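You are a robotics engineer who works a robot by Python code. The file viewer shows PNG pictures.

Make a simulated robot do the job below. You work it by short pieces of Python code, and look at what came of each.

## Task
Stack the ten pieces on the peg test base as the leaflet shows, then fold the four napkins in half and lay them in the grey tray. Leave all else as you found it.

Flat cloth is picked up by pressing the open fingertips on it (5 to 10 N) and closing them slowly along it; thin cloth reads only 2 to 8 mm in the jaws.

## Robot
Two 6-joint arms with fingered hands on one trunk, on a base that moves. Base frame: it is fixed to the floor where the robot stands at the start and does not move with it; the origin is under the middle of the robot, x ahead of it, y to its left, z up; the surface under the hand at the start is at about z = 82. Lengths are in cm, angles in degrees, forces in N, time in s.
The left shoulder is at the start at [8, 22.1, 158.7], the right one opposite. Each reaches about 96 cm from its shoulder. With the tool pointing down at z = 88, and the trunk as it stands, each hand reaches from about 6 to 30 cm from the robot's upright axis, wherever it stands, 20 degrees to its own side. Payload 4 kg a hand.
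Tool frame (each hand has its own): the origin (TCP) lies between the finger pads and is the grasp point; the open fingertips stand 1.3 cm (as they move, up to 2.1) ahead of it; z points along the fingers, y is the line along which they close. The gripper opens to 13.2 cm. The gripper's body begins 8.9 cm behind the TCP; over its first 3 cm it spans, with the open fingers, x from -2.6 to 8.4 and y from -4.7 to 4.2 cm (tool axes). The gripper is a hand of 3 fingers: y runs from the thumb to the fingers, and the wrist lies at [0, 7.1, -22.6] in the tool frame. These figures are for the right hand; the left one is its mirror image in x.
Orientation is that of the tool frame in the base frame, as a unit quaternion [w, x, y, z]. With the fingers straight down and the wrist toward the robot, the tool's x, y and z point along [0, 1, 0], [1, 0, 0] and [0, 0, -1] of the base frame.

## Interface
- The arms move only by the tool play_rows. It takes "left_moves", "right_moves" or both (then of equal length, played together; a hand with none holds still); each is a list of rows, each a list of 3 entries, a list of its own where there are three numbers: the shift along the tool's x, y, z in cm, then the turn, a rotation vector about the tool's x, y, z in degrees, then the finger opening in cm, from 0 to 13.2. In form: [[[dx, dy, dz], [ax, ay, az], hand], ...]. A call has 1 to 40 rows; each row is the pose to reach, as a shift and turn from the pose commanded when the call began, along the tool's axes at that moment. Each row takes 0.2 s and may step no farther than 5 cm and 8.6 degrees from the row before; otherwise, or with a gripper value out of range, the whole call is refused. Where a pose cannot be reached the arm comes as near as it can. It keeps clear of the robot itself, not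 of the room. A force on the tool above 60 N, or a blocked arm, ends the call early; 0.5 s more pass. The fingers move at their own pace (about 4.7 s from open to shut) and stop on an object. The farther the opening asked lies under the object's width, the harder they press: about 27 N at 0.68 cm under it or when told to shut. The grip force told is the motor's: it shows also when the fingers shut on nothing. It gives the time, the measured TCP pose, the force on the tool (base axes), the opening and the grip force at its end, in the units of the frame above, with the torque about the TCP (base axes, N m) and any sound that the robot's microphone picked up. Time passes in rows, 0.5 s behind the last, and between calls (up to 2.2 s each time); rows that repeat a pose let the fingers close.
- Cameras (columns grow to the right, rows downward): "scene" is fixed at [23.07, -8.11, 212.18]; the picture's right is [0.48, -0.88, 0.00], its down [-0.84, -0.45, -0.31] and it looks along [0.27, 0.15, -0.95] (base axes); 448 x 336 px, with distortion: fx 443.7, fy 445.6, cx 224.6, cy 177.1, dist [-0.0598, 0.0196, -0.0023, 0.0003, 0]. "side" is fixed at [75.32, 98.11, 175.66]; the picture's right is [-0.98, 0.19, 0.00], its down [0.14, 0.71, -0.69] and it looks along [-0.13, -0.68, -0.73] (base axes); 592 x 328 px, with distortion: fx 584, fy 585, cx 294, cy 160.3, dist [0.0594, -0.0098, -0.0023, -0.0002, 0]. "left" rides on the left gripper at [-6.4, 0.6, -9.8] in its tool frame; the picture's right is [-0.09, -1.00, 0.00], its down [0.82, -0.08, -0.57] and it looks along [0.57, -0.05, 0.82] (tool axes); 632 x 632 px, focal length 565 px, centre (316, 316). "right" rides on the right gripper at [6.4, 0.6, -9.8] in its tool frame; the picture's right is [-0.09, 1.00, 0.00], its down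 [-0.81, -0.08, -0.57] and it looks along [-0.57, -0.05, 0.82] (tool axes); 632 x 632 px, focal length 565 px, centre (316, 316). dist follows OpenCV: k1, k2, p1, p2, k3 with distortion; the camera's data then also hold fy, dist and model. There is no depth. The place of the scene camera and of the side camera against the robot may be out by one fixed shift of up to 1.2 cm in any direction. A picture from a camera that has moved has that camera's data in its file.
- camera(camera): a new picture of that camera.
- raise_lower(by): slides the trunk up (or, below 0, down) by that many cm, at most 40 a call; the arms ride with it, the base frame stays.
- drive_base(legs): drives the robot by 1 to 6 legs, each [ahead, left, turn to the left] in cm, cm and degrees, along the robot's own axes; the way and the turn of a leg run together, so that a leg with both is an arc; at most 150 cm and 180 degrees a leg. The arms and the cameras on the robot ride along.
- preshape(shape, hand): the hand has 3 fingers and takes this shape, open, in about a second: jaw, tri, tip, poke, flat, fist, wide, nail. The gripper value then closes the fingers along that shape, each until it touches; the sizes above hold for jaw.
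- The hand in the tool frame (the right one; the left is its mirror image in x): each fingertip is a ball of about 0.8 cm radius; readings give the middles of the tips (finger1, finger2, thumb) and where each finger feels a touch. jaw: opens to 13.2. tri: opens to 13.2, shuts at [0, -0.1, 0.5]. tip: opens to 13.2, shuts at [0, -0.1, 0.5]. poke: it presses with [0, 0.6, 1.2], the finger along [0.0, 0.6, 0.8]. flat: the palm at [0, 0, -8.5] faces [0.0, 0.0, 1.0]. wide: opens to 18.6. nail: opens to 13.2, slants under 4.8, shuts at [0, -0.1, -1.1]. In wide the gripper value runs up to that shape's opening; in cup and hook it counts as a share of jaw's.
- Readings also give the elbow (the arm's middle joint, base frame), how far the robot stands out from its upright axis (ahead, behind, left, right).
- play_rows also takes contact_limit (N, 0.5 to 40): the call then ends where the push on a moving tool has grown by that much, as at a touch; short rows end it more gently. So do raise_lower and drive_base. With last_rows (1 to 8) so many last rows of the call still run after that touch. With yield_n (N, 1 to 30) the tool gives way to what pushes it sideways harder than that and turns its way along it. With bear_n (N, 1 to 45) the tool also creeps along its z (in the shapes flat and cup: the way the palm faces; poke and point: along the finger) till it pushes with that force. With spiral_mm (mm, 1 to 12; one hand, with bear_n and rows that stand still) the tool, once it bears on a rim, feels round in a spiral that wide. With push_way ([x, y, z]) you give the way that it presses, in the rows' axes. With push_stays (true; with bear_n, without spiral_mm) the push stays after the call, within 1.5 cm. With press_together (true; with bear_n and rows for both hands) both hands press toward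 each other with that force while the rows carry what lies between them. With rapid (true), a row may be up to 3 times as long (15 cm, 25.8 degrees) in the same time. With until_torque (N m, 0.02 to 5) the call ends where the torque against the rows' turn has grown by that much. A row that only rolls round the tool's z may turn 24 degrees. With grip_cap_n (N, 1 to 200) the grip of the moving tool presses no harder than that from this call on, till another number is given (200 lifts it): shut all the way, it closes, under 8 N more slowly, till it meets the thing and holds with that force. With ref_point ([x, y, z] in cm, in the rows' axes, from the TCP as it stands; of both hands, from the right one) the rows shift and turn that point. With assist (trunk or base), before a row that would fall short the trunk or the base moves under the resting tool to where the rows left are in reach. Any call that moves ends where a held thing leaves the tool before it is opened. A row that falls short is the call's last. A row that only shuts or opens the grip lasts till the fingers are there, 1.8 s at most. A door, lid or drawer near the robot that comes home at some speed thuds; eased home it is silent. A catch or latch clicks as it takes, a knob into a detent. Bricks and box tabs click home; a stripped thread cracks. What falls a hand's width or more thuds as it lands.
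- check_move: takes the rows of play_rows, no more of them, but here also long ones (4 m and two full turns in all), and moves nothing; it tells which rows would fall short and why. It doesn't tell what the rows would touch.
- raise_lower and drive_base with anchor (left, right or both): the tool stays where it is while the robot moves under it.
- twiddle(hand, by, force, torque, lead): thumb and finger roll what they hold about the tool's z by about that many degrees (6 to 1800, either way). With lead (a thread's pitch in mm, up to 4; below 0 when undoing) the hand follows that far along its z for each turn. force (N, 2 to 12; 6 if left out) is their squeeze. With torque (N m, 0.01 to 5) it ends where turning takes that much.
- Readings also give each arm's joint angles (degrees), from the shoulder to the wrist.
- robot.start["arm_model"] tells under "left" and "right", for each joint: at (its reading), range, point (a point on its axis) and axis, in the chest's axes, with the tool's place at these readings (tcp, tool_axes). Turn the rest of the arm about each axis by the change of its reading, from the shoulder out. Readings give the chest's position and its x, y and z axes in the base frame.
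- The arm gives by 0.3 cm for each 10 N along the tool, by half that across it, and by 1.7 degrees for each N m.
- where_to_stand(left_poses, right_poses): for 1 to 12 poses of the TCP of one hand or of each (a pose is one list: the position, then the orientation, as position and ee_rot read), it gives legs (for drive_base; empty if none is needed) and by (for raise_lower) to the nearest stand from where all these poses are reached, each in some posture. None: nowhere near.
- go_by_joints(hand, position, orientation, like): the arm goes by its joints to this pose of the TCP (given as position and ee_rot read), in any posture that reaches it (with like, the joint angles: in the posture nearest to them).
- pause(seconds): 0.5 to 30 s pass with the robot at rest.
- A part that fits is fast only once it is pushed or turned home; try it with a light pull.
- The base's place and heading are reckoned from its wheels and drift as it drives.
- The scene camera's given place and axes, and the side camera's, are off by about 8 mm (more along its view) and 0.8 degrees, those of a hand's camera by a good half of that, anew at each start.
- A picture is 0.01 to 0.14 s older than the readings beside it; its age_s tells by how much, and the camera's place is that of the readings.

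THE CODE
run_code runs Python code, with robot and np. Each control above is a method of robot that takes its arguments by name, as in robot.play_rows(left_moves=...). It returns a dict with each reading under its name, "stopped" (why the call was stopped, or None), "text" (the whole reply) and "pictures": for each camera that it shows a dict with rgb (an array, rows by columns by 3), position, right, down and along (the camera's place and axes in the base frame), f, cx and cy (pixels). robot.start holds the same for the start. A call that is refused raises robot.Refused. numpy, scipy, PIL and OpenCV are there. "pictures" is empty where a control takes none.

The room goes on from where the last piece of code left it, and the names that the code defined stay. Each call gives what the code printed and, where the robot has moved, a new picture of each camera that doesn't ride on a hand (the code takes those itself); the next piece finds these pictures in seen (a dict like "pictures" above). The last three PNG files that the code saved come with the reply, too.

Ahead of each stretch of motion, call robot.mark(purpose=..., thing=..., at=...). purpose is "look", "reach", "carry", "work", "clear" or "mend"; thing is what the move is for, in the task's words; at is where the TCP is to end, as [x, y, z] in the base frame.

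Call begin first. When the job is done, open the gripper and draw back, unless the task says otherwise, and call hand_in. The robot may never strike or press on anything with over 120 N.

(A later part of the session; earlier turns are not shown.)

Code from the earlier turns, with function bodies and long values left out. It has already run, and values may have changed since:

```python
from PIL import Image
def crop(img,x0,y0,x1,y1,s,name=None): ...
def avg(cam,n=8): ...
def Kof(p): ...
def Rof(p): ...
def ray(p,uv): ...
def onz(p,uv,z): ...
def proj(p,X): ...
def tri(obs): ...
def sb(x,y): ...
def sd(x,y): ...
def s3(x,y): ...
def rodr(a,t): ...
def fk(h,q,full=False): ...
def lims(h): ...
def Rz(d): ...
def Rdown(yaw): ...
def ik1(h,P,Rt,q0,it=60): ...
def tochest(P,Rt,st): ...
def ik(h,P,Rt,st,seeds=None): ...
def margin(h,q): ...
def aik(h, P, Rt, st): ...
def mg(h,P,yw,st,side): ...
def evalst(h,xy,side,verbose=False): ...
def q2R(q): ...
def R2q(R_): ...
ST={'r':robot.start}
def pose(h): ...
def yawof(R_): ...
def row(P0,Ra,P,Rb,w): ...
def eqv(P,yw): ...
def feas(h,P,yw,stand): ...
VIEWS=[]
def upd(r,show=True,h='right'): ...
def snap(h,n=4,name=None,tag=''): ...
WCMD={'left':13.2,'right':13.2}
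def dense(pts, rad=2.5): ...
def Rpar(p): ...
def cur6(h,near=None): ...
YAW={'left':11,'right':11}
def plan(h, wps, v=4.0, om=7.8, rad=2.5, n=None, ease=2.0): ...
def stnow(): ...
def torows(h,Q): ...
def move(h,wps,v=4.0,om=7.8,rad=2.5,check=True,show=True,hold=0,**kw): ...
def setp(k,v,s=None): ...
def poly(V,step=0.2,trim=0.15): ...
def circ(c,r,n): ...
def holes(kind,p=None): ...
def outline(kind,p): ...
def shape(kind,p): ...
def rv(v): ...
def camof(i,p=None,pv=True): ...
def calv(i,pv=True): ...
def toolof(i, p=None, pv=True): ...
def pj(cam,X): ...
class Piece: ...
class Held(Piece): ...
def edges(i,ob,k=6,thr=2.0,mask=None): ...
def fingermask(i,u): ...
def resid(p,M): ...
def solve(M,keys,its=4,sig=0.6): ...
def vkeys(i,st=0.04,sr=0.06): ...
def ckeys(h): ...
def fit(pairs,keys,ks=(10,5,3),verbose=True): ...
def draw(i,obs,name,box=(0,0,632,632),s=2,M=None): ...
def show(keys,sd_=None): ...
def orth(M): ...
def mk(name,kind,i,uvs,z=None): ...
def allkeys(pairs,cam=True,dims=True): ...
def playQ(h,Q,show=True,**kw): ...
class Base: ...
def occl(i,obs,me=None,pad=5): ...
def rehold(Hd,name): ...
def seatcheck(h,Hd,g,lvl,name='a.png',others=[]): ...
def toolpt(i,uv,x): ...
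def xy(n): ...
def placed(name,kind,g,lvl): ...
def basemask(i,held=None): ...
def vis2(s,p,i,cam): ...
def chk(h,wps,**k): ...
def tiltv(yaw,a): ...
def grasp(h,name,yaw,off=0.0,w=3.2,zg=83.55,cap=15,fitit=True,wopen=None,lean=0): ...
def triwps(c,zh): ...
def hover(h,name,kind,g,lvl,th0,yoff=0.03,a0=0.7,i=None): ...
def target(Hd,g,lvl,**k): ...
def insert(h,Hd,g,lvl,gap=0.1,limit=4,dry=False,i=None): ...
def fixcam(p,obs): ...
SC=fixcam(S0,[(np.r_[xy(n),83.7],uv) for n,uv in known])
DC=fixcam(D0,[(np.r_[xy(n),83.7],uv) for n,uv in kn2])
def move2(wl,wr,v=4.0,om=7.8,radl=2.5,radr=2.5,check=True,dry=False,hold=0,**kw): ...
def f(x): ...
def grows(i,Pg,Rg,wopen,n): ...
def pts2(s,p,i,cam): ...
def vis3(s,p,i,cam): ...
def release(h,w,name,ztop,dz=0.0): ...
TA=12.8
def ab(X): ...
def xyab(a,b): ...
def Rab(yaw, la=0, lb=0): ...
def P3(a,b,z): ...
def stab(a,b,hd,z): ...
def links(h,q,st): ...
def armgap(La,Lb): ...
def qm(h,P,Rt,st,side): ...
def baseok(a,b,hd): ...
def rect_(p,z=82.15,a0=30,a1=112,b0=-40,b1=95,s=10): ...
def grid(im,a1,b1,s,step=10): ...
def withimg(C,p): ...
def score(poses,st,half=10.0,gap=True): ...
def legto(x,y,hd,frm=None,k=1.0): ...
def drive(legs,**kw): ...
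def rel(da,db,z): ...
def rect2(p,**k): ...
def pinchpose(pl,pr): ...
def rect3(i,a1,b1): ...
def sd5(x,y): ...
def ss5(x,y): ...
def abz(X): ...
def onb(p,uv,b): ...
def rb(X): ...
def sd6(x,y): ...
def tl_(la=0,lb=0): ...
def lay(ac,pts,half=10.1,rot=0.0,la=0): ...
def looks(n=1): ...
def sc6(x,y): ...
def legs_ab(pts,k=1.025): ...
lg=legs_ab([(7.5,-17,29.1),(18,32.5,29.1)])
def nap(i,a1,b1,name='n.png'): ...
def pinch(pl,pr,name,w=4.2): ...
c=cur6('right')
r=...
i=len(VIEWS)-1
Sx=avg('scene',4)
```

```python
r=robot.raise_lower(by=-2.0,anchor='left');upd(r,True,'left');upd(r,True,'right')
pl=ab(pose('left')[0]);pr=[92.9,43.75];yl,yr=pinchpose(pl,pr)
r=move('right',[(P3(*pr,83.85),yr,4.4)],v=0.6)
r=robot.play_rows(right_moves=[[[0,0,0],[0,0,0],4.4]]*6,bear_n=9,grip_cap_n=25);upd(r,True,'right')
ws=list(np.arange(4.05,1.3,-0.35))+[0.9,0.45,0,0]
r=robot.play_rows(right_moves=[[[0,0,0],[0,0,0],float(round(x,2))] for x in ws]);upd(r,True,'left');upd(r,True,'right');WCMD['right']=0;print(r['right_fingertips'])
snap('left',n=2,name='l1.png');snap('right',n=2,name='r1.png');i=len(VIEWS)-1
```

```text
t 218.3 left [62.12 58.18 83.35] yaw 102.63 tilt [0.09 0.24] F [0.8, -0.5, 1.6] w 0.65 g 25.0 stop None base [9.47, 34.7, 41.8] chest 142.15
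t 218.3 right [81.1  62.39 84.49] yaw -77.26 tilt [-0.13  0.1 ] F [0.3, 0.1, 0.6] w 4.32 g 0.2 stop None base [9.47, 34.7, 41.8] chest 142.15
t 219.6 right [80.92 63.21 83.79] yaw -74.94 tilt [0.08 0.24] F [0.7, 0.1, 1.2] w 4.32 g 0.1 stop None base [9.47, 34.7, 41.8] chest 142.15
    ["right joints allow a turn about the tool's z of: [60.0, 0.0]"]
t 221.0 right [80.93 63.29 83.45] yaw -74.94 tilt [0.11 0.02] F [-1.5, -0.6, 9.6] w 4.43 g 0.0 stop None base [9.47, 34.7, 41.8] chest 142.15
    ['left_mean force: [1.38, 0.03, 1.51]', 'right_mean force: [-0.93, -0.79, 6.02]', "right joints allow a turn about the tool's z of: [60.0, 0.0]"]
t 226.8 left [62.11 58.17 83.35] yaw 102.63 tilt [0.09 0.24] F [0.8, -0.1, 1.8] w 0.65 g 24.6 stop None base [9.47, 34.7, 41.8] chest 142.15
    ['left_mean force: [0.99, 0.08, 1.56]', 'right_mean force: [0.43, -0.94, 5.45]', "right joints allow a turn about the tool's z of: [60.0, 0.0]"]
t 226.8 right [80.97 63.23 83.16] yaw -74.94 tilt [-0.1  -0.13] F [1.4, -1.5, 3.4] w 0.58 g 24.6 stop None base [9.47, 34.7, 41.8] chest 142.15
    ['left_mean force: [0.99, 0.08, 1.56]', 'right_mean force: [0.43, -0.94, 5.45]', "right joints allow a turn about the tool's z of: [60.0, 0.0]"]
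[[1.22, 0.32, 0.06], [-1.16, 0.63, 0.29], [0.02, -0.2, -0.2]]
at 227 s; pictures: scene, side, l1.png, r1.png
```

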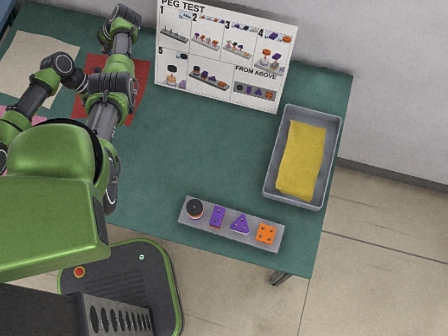

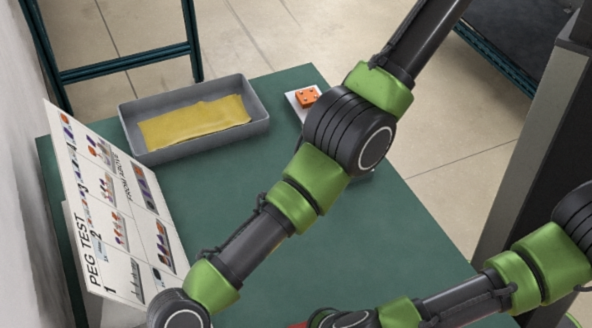

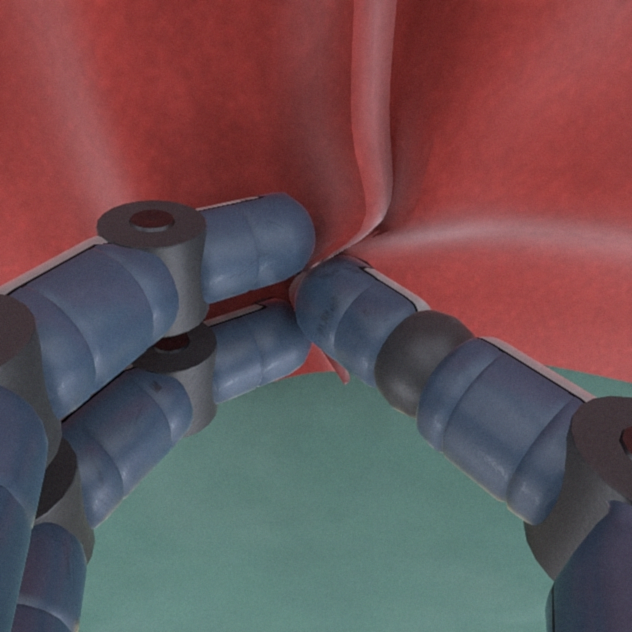

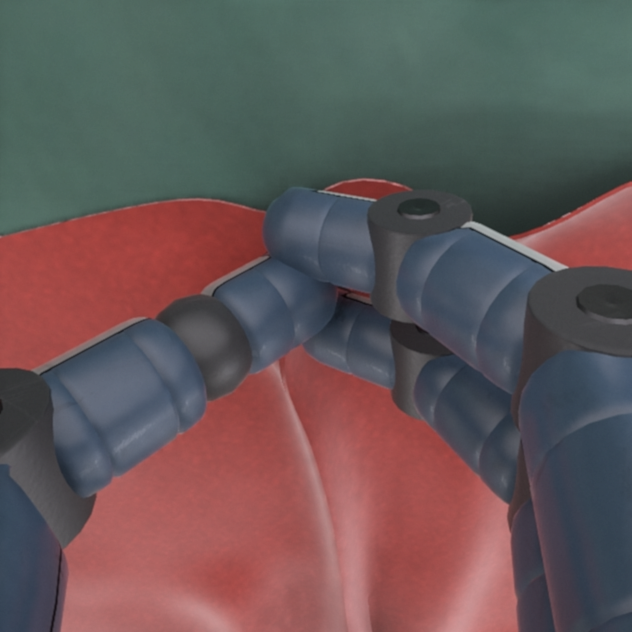

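```python
import inspect
print(YAW,WCMD)
print(cur6('left'),cur6('right'))
```

```text
{'left': np.float64(102.51586783816447), 'right': np.float64(-74.93949330402387)} {'left': 0, 'right': 0}
[ 62.11  58.17  83.35 102.63   0.24  -0.09] [ 80.97  63.23  83.16 -74.94  -0.13   0.1 ]
at 227 s; pictures: none, as the robot has not moved
```

```python
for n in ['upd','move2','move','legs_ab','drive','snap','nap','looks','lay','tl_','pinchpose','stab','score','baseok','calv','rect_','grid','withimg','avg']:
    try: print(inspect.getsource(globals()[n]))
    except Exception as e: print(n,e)
looks(2)
```

```text
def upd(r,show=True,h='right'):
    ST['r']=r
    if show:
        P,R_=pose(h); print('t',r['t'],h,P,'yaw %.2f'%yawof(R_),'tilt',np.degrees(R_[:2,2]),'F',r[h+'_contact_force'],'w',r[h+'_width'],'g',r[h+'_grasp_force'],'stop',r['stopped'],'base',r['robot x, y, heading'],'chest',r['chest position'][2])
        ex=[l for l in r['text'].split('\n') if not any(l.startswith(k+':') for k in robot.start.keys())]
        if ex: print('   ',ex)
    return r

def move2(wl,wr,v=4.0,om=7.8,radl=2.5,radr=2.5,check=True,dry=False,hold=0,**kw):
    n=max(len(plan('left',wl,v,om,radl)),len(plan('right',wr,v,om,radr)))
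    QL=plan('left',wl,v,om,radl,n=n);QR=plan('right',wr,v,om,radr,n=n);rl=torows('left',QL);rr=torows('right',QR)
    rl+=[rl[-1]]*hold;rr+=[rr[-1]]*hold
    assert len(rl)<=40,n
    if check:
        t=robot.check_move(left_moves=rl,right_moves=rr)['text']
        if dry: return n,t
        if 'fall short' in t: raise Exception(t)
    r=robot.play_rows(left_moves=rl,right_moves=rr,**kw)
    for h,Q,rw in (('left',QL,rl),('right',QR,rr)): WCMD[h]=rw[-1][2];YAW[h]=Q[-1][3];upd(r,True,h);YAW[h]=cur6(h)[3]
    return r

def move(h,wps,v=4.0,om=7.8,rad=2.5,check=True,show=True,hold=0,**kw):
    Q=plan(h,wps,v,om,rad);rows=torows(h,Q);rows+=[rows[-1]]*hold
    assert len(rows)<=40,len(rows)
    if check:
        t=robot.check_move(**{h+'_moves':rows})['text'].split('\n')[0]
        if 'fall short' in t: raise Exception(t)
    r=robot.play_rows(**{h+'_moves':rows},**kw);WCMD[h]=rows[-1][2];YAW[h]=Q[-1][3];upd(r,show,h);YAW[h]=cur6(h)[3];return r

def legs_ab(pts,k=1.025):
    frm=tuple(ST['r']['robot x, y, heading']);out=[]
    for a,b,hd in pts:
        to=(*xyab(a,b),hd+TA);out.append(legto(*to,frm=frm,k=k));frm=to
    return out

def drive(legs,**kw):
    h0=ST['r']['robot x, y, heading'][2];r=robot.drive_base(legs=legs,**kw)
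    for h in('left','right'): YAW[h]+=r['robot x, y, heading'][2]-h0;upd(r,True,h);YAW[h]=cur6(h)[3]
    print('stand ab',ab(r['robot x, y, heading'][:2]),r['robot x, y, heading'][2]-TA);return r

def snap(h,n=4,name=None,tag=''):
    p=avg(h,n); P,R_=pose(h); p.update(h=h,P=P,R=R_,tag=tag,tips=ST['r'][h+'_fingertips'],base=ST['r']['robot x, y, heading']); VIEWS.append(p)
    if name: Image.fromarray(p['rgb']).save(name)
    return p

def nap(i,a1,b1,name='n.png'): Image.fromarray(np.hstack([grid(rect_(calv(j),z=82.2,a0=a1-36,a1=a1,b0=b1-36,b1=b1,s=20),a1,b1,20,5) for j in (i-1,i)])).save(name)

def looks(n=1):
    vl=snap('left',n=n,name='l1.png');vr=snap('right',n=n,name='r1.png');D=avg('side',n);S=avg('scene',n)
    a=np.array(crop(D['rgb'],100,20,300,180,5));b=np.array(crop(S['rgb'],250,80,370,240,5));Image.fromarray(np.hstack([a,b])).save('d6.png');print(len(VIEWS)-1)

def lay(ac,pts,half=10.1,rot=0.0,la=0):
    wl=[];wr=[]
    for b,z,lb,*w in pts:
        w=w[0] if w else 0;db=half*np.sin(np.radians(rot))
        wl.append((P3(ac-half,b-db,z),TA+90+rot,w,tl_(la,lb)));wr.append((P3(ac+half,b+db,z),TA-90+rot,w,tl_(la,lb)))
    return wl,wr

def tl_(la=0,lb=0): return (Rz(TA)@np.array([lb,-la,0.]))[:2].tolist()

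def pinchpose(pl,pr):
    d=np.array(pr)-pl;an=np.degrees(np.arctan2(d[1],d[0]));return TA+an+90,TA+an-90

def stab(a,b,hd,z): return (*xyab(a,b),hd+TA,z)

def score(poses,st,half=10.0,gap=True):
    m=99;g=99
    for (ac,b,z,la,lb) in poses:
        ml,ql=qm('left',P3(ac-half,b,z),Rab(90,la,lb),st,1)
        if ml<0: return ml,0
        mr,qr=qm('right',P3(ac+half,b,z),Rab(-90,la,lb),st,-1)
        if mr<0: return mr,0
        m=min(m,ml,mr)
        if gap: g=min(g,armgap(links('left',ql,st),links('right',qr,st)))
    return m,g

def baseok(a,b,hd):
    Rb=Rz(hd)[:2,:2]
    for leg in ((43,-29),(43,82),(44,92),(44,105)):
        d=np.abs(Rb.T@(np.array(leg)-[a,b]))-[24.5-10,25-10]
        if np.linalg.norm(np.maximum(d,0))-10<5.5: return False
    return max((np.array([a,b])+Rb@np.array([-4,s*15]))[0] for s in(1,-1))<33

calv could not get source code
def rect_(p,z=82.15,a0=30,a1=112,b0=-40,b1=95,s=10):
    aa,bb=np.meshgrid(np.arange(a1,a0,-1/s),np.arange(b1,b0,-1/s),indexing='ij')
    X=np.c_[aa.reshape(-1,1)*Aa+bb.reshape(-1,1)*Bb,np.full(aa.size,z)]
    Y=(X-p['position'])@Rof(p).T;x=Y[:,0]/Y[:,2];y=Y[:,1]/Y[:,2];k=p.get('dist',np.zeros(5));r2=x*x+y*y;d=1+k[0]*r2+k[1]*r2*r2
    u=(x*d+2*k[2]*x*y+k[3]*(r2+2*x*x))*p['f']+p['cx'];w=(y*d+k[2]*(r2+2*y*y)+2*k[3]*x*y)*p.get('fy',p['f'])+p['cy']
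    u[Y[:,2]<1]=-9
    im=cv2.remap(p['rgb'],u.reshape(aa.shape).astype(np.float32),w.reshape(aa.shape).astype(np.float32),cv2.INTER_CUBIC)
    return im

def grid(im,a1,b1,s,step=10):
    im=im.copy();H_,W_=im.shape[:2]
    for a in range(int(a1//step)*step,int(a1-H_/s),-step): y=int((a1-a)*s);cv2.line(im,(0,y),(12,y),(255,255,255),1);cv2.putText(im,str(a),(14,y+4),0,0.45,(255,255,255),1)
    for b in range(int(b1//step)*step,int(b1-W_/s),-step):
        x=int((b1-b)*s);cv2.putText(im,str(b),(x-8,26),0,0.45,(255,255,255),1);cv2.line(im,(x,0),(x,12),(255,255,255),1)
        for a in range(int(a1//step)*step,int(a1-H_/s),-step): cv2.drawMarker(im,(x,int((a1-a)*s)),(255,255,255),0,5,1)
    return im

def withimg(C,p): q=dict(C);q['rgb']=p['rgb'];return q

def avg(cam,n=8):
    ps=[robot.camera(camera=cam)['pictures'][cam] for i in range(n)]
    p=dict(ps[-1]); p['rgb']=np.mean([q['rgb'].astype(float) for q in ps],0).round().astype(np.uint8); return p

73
at 227 s; pictures: l1.png, r1.png, d6.png
```

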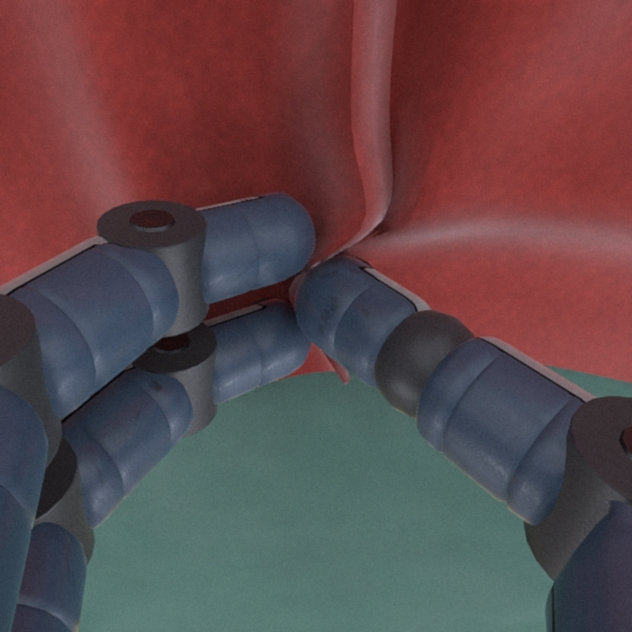

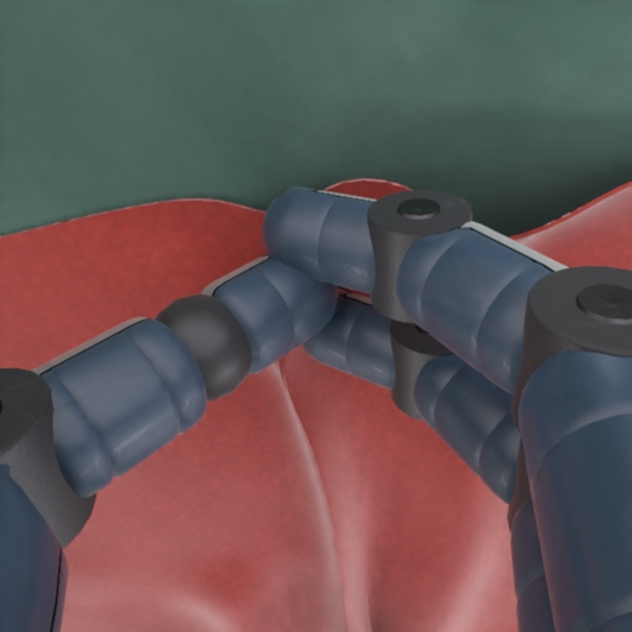

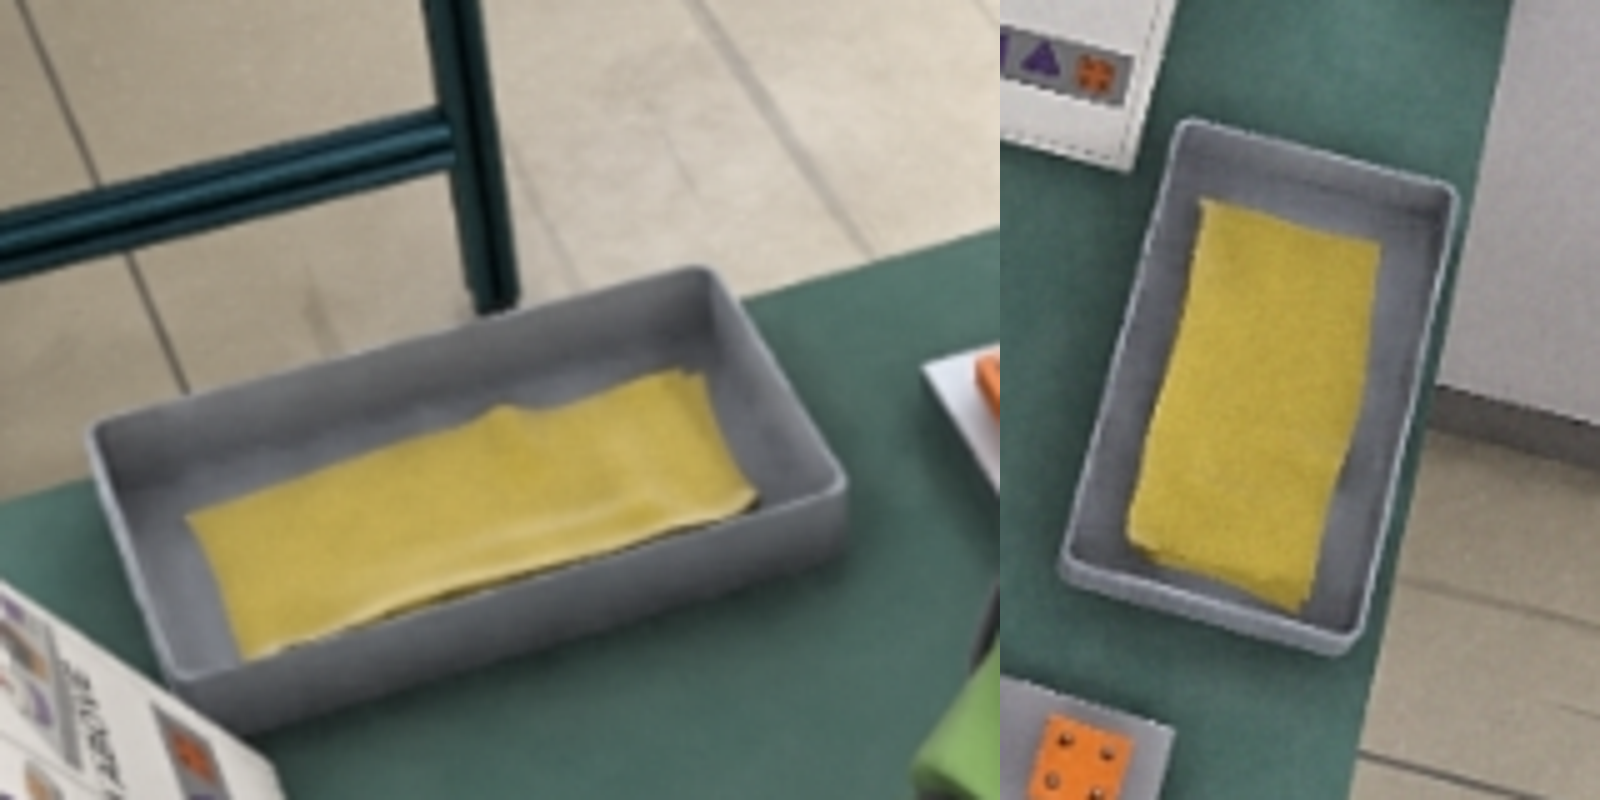

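```python
pl=abz(pose('left')[0]);pr=abz(pose('right')[0]);print(pl,pr,np.linalg.norm((pr-pl)[:2]))
robot.mark(purpose='work',thing='red napkin: lift by its midline so that it folds in half',at=P3(pr[0],pr[1],102).tolist())
yl=YAW['left'];yr=YAW['right']
r=move2([(P3(pl[0],pl[1],87.5),yl,0)],[(P3(pr[0],pr[1],87.5),yr,0)],v=1.2)
print(r['left_fingertips'],r['right_fingertips'])
vl=snap('left',n=2,name='l1.png');vr=snap('right',n=2,name='r1.png')
D=avg('side',2);Image.fromarray(D['rgb']).resize((1776,984),Image.LANCZOS).save('d.png')
```

```text
[73.5 43.  83.4] [93.  43.7 83.2] 19.512560057562922
t 228.5 left [62.18 58.24 87.46] yaw 102.74 tilt [0.09 0.24] F [0.1, -0.5, -0.4] w 0.58 g 25.3 stop None base [9.47, 34.7, 41.8] chest 142.14
    ["left joints allow a turn about the tool's z of: [30.0, -70.0]", "right joints allow a turn about the tool's z of: [60.0, -20.0]"]
t 228.5 right [80.92 63.16 87.49] yaw -74.94 tilt [ 0.02 -0.11] F [0.1, -0.2, 0.7] w 0.4 g 25.0 stop None base [9.47, 34.7, 41.8] chest 142.14
    ["left joints allow a turn about the tool's z of: [30.0, -70.0]", "right joints allow a turn about the tool's z of: [60.0, -20.0]"]
[[-1.2, 0.75, 0.27], [1.25, 0.68, 0.45], [0.0, -0.4, 0.07]] [[1.23, 0.2, 0.22], [-1.17, 0.48, 0.32], [0.02, -0.1, -0.09]]
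at 228 s; pictures: scene, side, l1.png, r1.png, d.png
```

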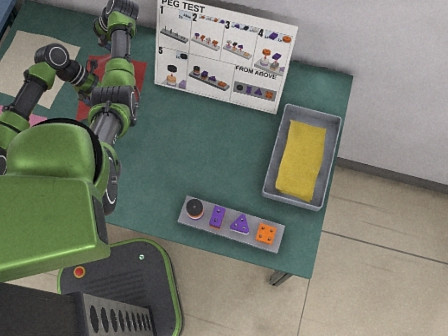

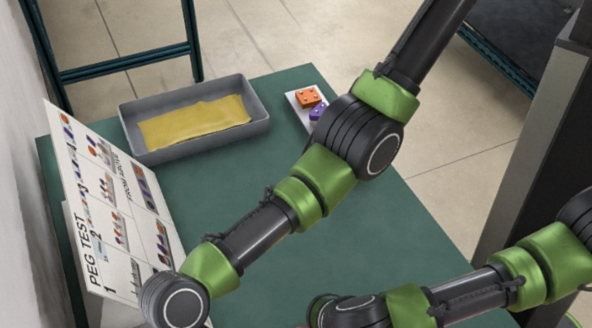

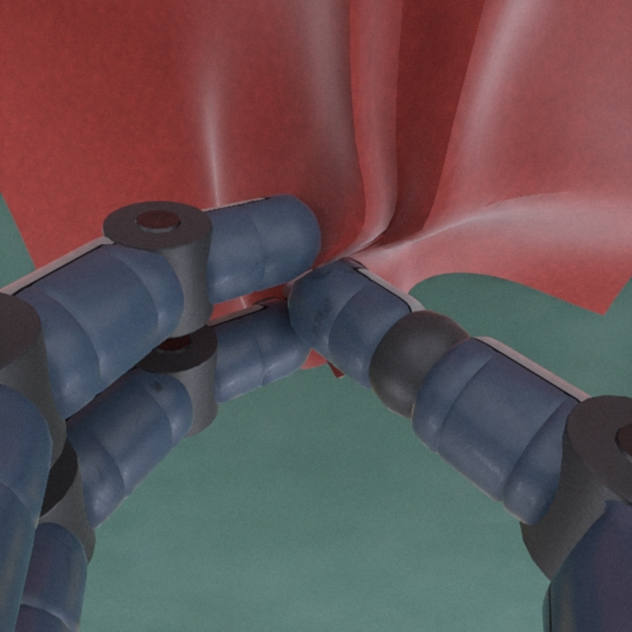

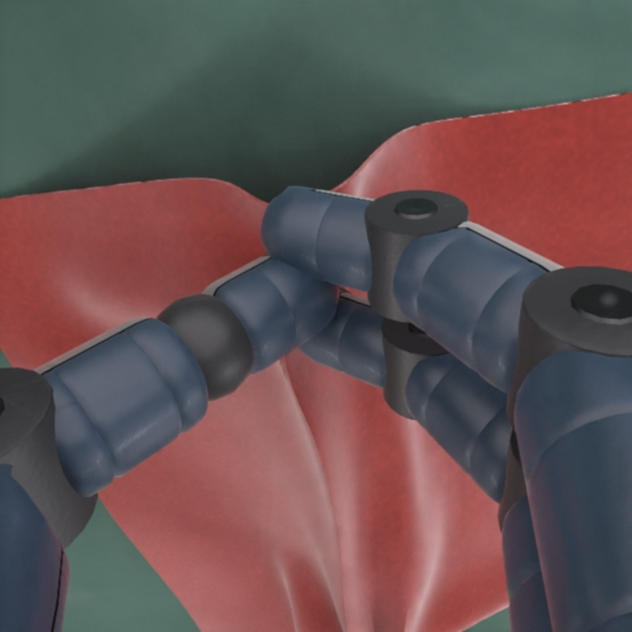

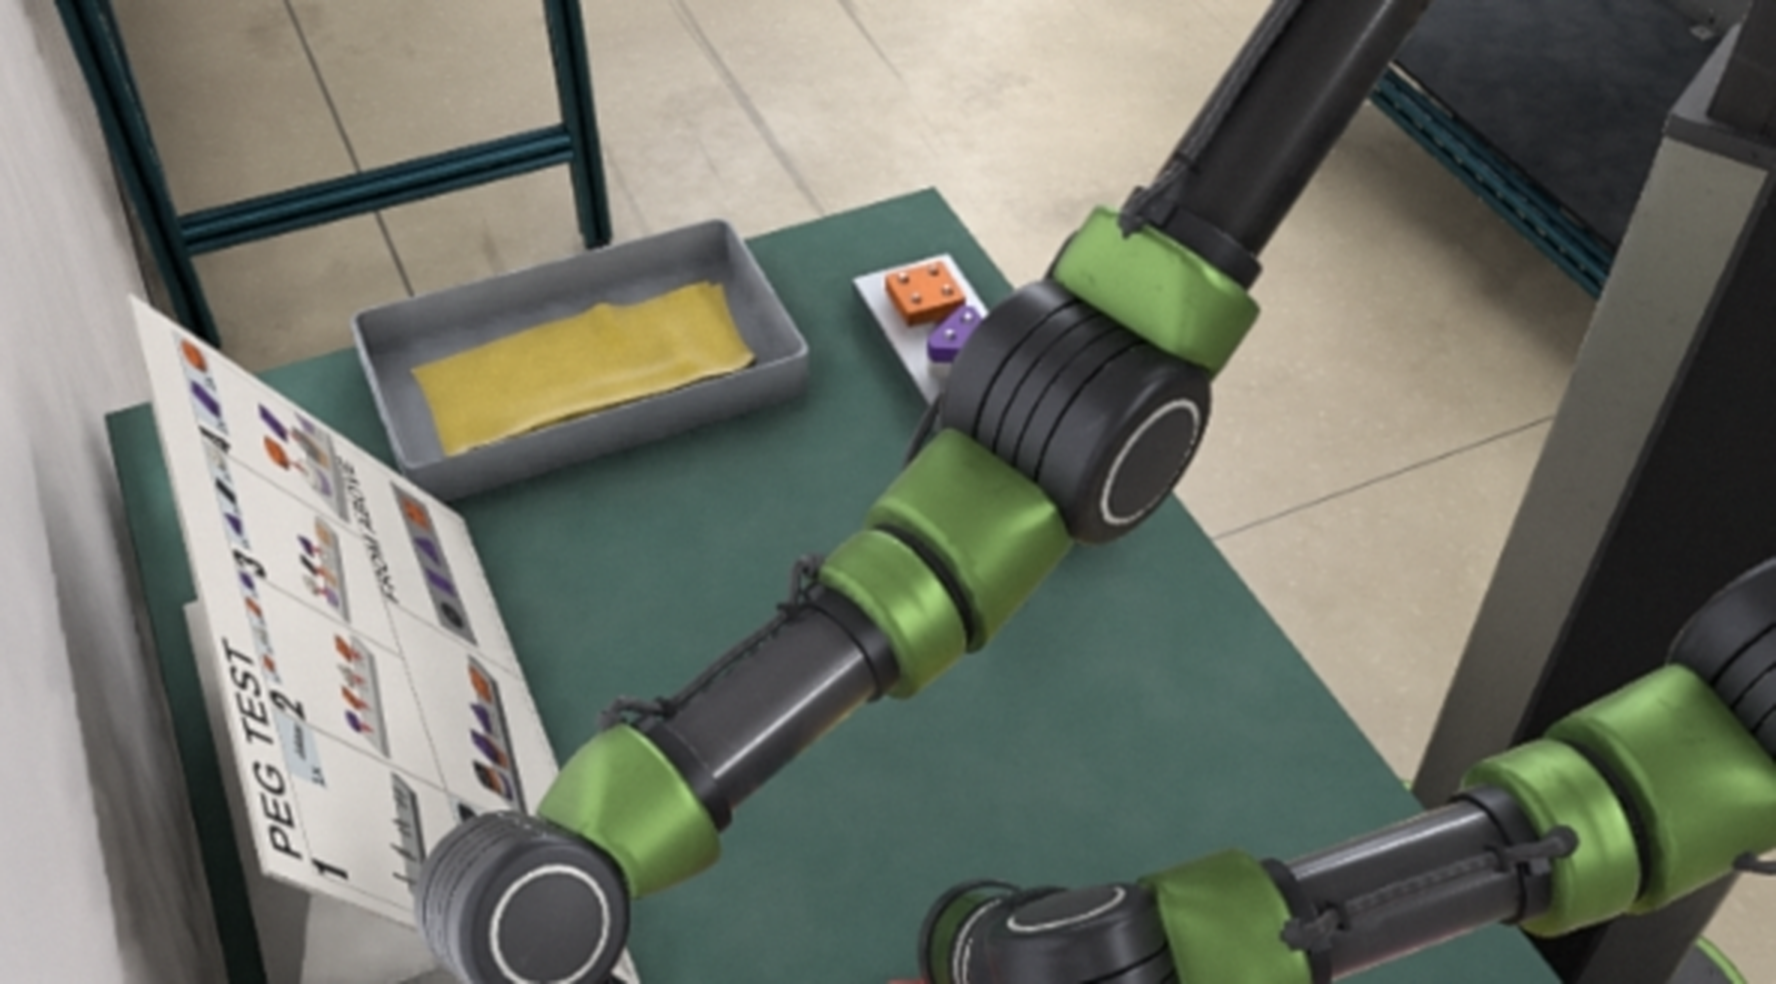

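```python
r=move2([(P3(73.45,43.1,95),TA+90,0),(P3(73.4,43.3,102),TA+90,0)],[(P3(93.0,43.65,95),-76,0),(P3(93.0,43.4,102),TA-90,0)],v=1.3)
print(r['left_fingertips'],r['right_fingertips'])
vl=snap('left',n=2,name='l1.png');vr=snap('right',n=2,name='r1.png')
D=avg('side',2);S=avg('scene',4);Image.fromarray(np.hstack([np.array(crop(D['rgb'],150,168,400,328,4)),np.array(crop(S['rgb'],20,0,180,160,4))])).save('d.png')
```

```text
t 231.7 left [ 61.98  58.54 102.04] yaw 102.63 tilt [-0.06 -0.47] F [0.1, 0.9, -0.1] w 0.58 g 24.4 stop None base [9.47, 34.7, 41.8] chest 142.14
    ["left joints allow a turn about the tool's z of: [20.0, -70.0]", "right joints allow a turn about the tool's z of: [50.0, -50.0]"]
t 231.7 right [ 80.96  62.83 101.98] yaw -77.14 tilt [-0.23 -0.03] F [0.5, -0.3, -0.3] w 0.4 g 24.7 stop None base [9.47, 34.7, 41.8] chest 142.14
    ["left joints allow a turn about the tool's z of: [20.0, -70.0]", "right joints allow a turn about the tool's z of: [50.0, -50.0]"]
[[-1.2, 0.75, 0.27], [1.25, 0.68, 0.45], [0.0, -0.4, 0.07]] [[1.23, 0.2, 0.22], [-1.17, 0.48, 0.32], [0.02, -0.1, -0.09]]
at 232 s; pictures: scene, side, l1.png, r1.png, d.png
```

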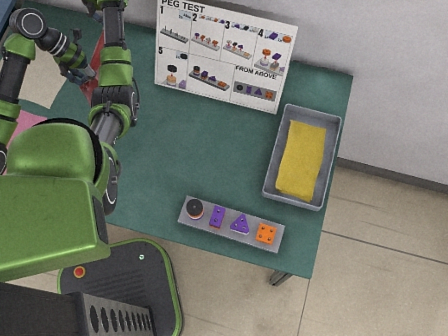

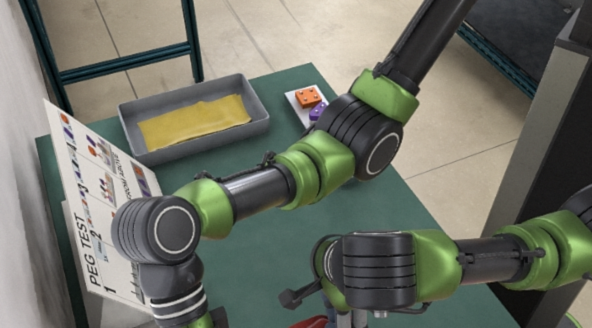

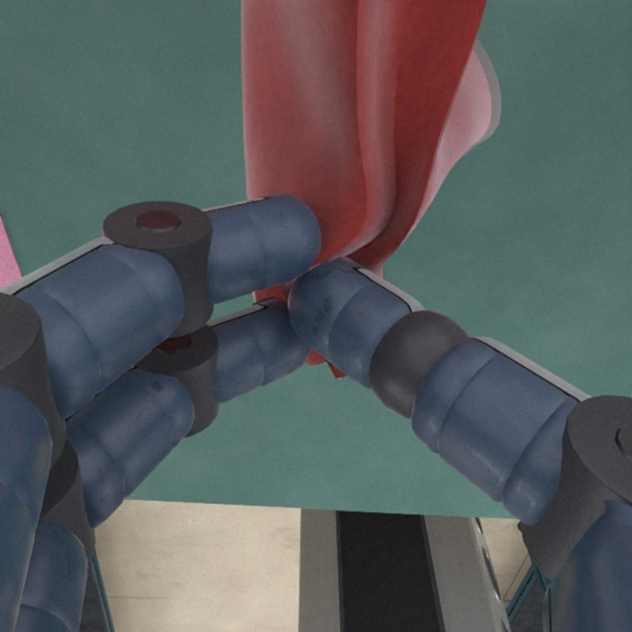

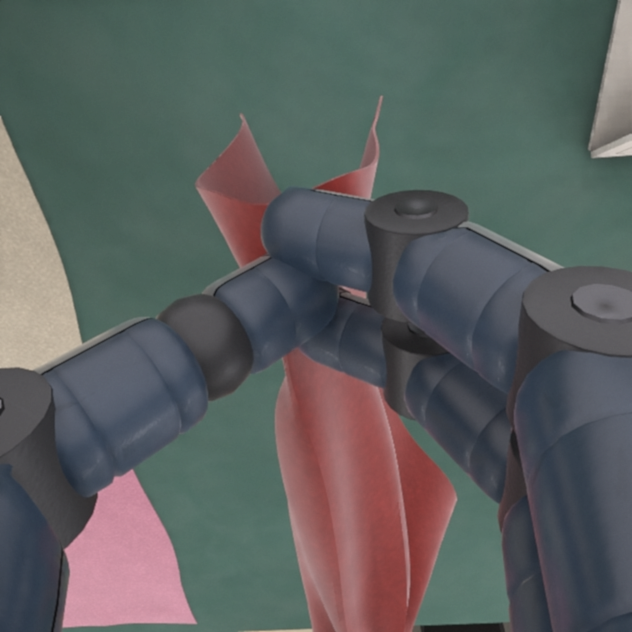

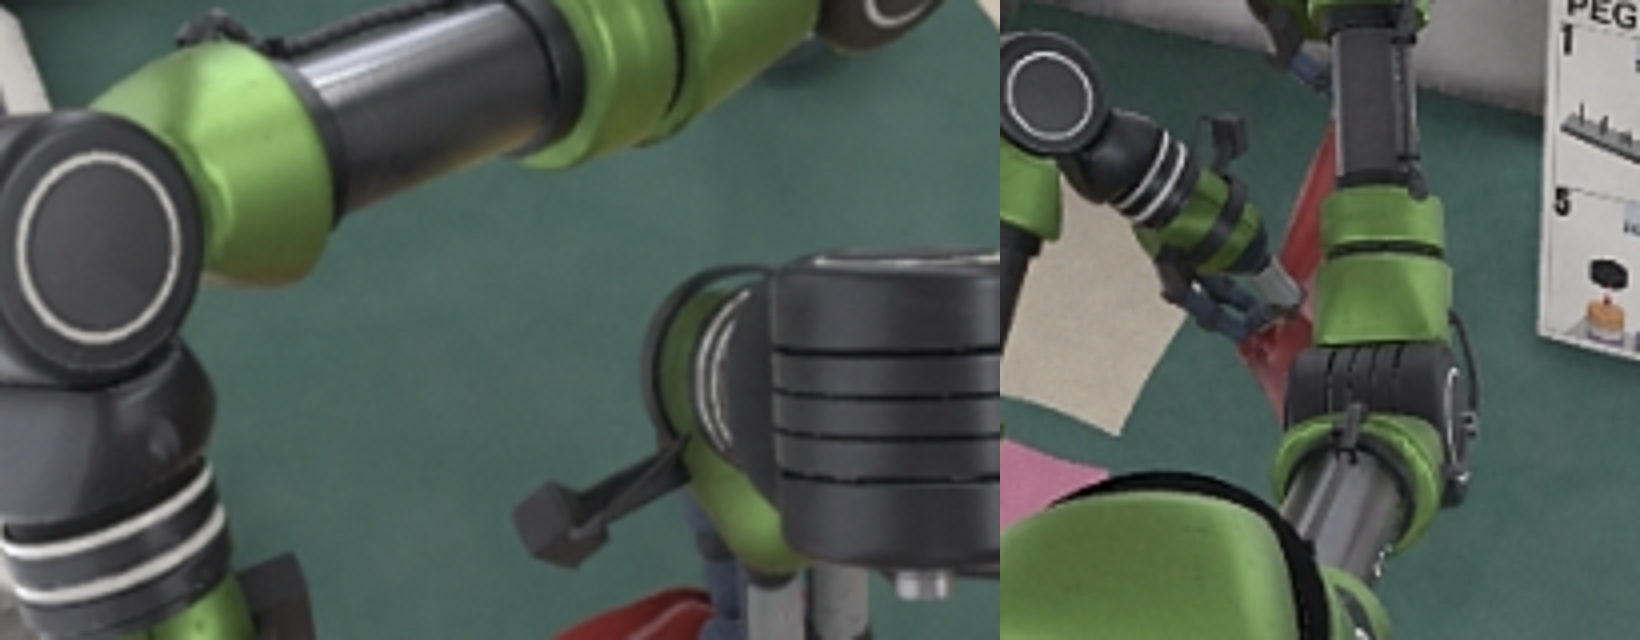

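```python
robot.mark(purpose='carry',thing='red napkin to the grey tray',at=P3(84.3,-18.1,85).tolist())
legs=legs_ab([(7.8,26,29),(7.8,-24,29),(11.2,-35.0,29)]);print(legs)
r=drive(legs)
print(abz(pose('left')[0]),abz(pose('right')[0]))
looks(2)
```

```text
[[-11.03, -0.61, 0.0], [-24.85, -44.82, 0.0], [-2.42, -11.55, 0.0]]
t 237.9 left [ 71.2   -8.47 102.04] yaw 102.17 tilt [ 0.04 -0.34] F [1.2, -0.4, -0.2] w 0.58 g 24.8 stop None base [18.49, -31.8, 41.6] chest 142.14
t 237.9 right [ 90.27  -4.3  102.  ] yaw -77.48 tilt [0.22 0.14] F [0.6, -0.1, 0.4] w 0.4 g 25.3 stop None base [18.49, -31.8, 41.6] chest 142.14
stand ab [ 10.99 -35.11] 28.8
[ 67.6 -24.  102. ] [ 87.1 -24.2 102. ]
79
at 240 s; pictures: scene, side, l1.png, r1.png, d6.png
```

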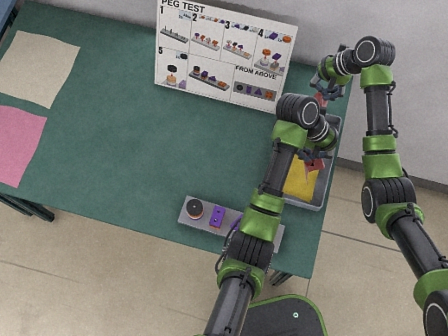

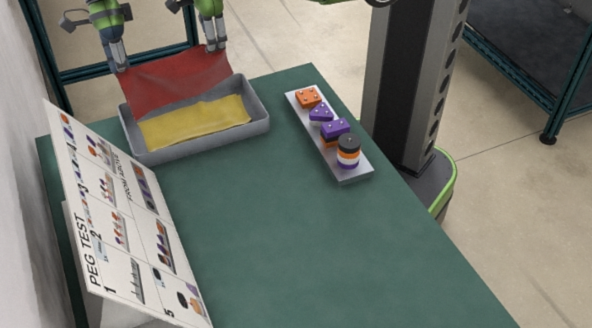

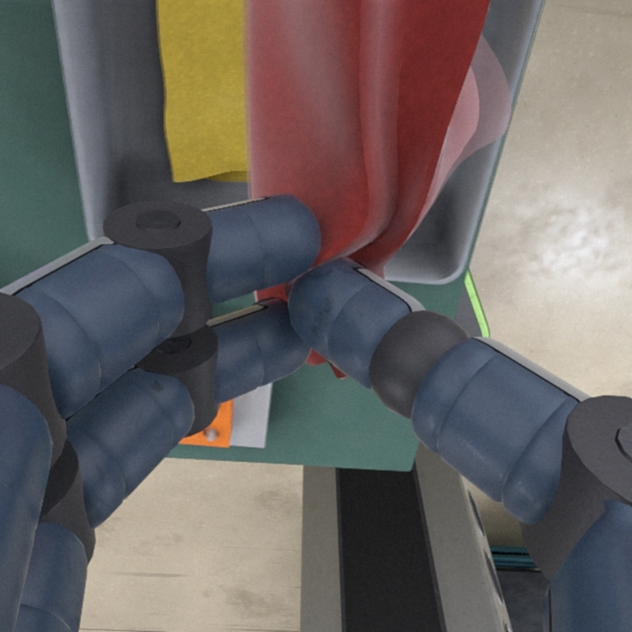

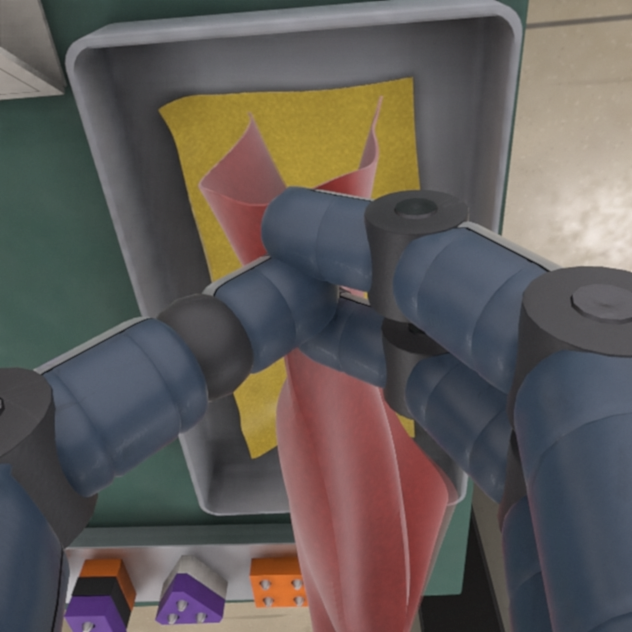

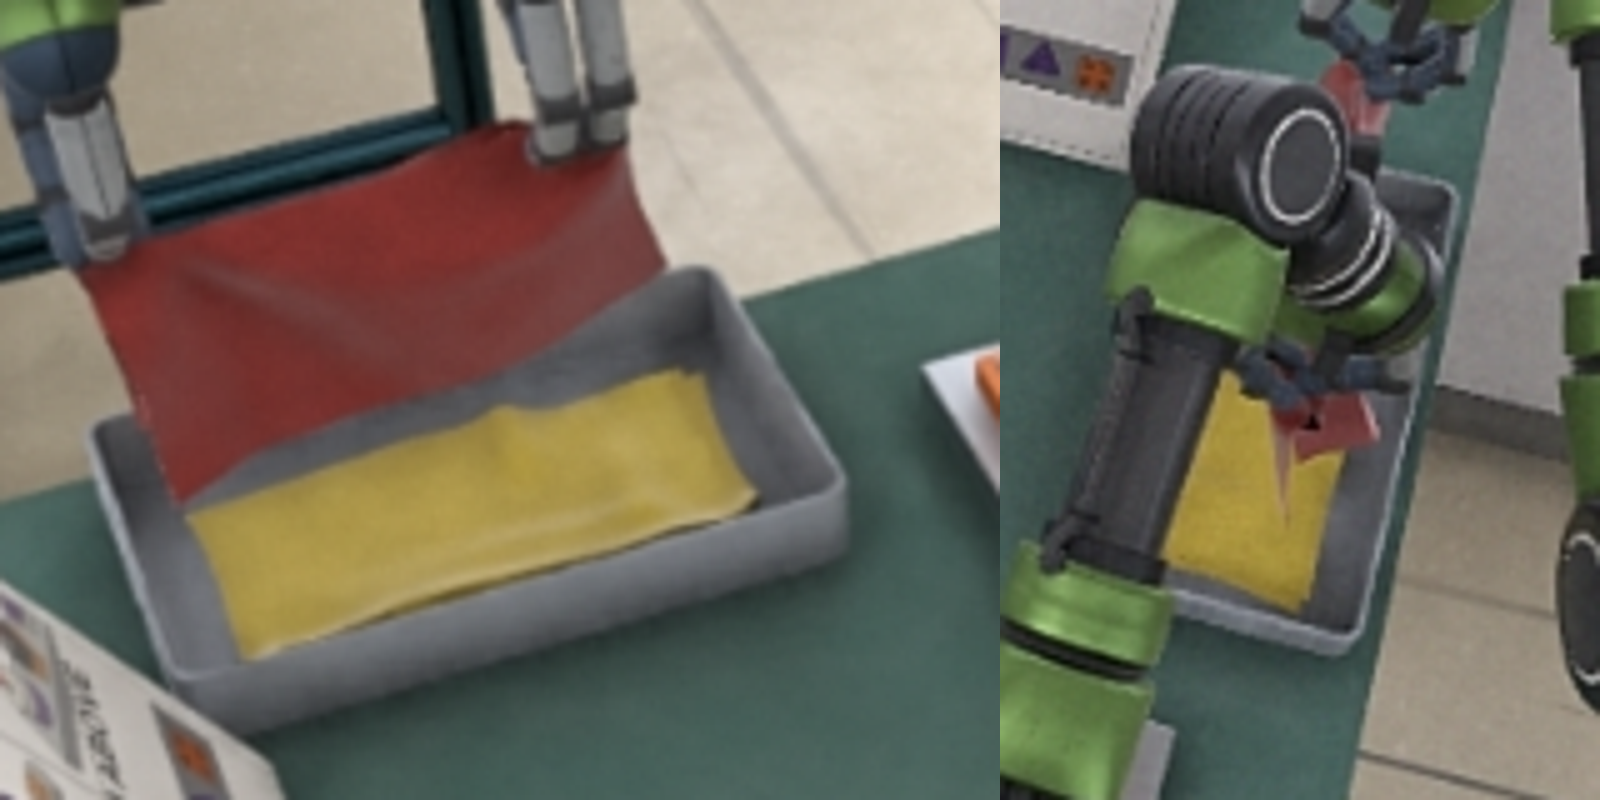

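```python
R_=calv(79);L_=calv(78)
for uv in [(67,65),(110,26),(480,3),(525,30),(200,500),(225,517),(467,485),(85,150),(516,130)]: print(uv,abz(onz(R_,uv,87.05)))
for uv in [(55,0),(85,235),(543,0),(468,265),(440,284)]: print('L',uv,abz(onz(L_,uv,87.05)))
print('yellow',[abz(onz(R_,uv,82.6)) for uv in [(160,108),(413,78),(252,458)]])
print('flare',tri([(L_,(508,110)),(R_,(457,497))]))
S=withimg(SC,avg('scene',4));D=withimg(DC,avg('side',4))
print('far corner left half', tri([(R_,(250,114)),(D,(100+180/5,20+500/5))]))
print('far corner right half z=90', abz(onz(R_,(381,97),90)))
print('near corner left half', tri([(S,(250+(1285-1000)/5,80+527/5)),(D,(100+667/5,20+265/5))]))
crop(S['rgb'],285,130,345,200,14,'s.png')
```

```text
(67, 65) [ 89.1 -14.8  87. ]
(110, 26) [ 90.3 -17.   87. ]
(480, 3) [ 89.7 -31.1  87. ]
(525, 30) [ 88.6 -32.8  87. ]
(200, 500) [ 61.5 -14.3  87. ]
(225, 517) [ 59.5 -15.6  87. ]
(467, 485) [ 61.5 -32.2  87. ]
(85, 150) [ 85.7 -14.4  87. ]
(516, 130) [ 84.8 -32.9  87. ]
L (55, 0) [ 70.1 -14.5  87. ]
L (85, 235) [ 60.4 -14.1  87. ]
L (543, 0) [ 71.5 -32.5  87. ]
L (468, 265) [ 60.1 -32.4  87. ]
L (440, 284) [ 58.9 -31.2  87. ]
yellow [array([ 86. , -16.8,  82.6]), array([ 86.3, -29.2,  82.6]), array([ 60.4, -17.2,  82.6])]
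flare (array([ 74.05, -13.86,  93.62]), [np.float64(0.04620716716442026), np.float64(0.04620716716441671)])
far corner left half (array([89.57, -2.3 , 89.03]), [np.float64(0.19590726613904022), np.float64(0.19590726613901055)])
far corner right half z=90 [ 87.4 -27.   90. ]
near corner left half (array([ 66.68, -11.32,  91.67]), [np.float64(0.019163767243691832), np.float64(0.01916376724370973)])
at 240 s; pictures: s.png
```

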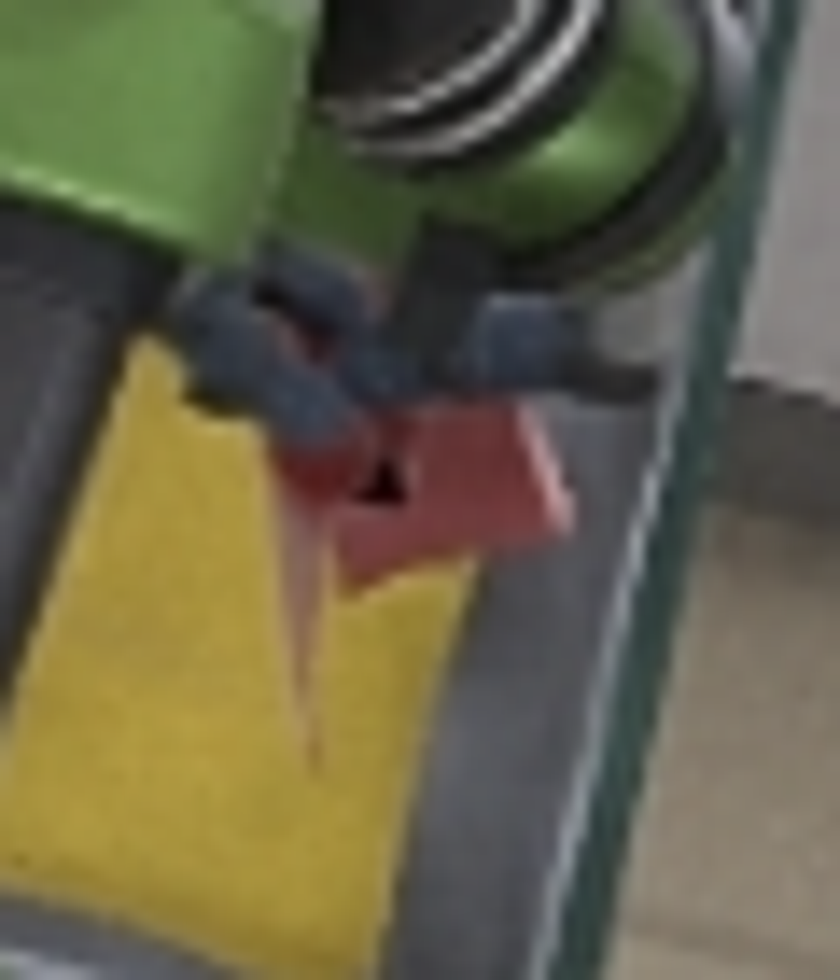

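```python
print('near corner right half',[abz(onz(S,(309.3,172.5),z)) for z in (89,90,91,92)])
print('flare scene',[abz(onz(S,(285+570/14,130+530/14),z)) for z in (92,93.6)])
for i in range(48,80): print(i,VIEWS[i]['h'],abz(VIEWS[i]['P']),VIEWS[i]['base'])
```

```text
near corner right half [array([ 67.5, -25.9,  89. ]), array([ 67.1, -25.8,  90. ]), array([ 66.8, -25.7,  91. ]), array([ 66.4, -25.6,  92. ])]
flare scene [array([ 69.1, -29.9,  92. ]), array([ 68.4, -29.7,  93.6])]
48 left [43.9 44.3 83.5] [-15.24, 33.55, 38.2]
49 right [63.9 43.3 83.4] [-15.24, 33.55, 38.2]
50 left [44.  44.5 83.2] [-15.25, 33.56, 38.2]
51 right [63.8 43.2 83.2] [-15.25, 33.56, 38.2]
52 left [ 44.1  44.5 101.7] [-15.25, 33.56, 38.2]
53 right [ 63.9  43.2 101.7] [-15.25, 33.56, 38.2]
54 left [ 43.8  44.5 101.7] [-15.25, 33.56, 38.2]
55 right [ 64.1  43.2 101.7] [-15.25, 33.56, 38.2]
56 left [ 61.6 -22.1 101.8] [17.83, -30.45, 41.7]
57 right [ 82.1 -22.  101.7] [17.83, -30.45, 41.7]
58 left [ 64.3 -24.3  90.3] [18.05, -30.22, 41.9]
59 right [ 84.5 -24.3  90.3] [18.05, -30.22, 41.9]
60 left [ 64.3 -18.1  84.3] [18.05, -30.22, 41.9]
61 right [ 84.5 -18.1  84.3] [18.05, -30.22, 41.9]
62 left [ 64.4 -21.   98. ] [18.05, -30.23, 41.9]
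63 right [ 84.4 -21.1  98.1] [18.05, -30.23, 41.9]
64 left [70.6 44.9 98. ] [9.47, 34.7, 41.8]
65 right [90.6 44.9 98. ] [9.47, 34.7, 41.8]
66 left [73.5 43.  83.4] [9.47, 34.7, 41.8]
67 right [93.  43.1 83.4] [9.47, 34.7, 41.8]
68 left [73.5 43.  83.4] [9.47, 34.7, 41.8]
69 right [92.9 42.8 86.4] [9.47, 34.7, 41.8]
70 left [73.5 43.  83.4] [9.47, 34.7, 41.8]
71 right [93.  43.7 83.2] [9.47, 34.7, 41.8]
72 left [73.5 43.  83.4] [9.47, 34.7, 41.8]
73 right [93.  43.7 83.2] [9.47, 34.7, 41.8]
74 left [73.5 43.  87.5] [9.47, 34.7, 41.8]
75 right [92.9 43.7 87.5] [9.47, 34.7, 41.8]
76 left [ 73.4  43.4 102. ] [9.47, 34.7, 41.8]
77 right [ 92.9  43.3 102. ] [9.47, 34.7, 41.8]
78 left [ 67.6 -24.  102. ] [18.49, -31.8, 41.6]
79 right [ 87.1 -24.2 102. ] [18.49, -31.8, 41.6]
at 240 s; pictures: none, as the robot has not moved
```

```python
Image.fromarray(np.vstack([np.hstack([VIEWS[i]['rgb'] for i in (50,56,58,60)]),np.hstack([VIEWS[i]['rgb'] for i in (51,57,59,61)])])).resize((2000,1000)).save('m.png')
Image.fromarray(np.vstack([np.hstack([VIEWS[i]['rgb'] for i in (64,66,68,70)]),np.hstack([VIEWS[i]['rgb'] for i in (65,67,69,71)])])).resize((2000,1000)).save('m2.png')
```

```text
at 240 s; pictures: m.png, m2.png
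```

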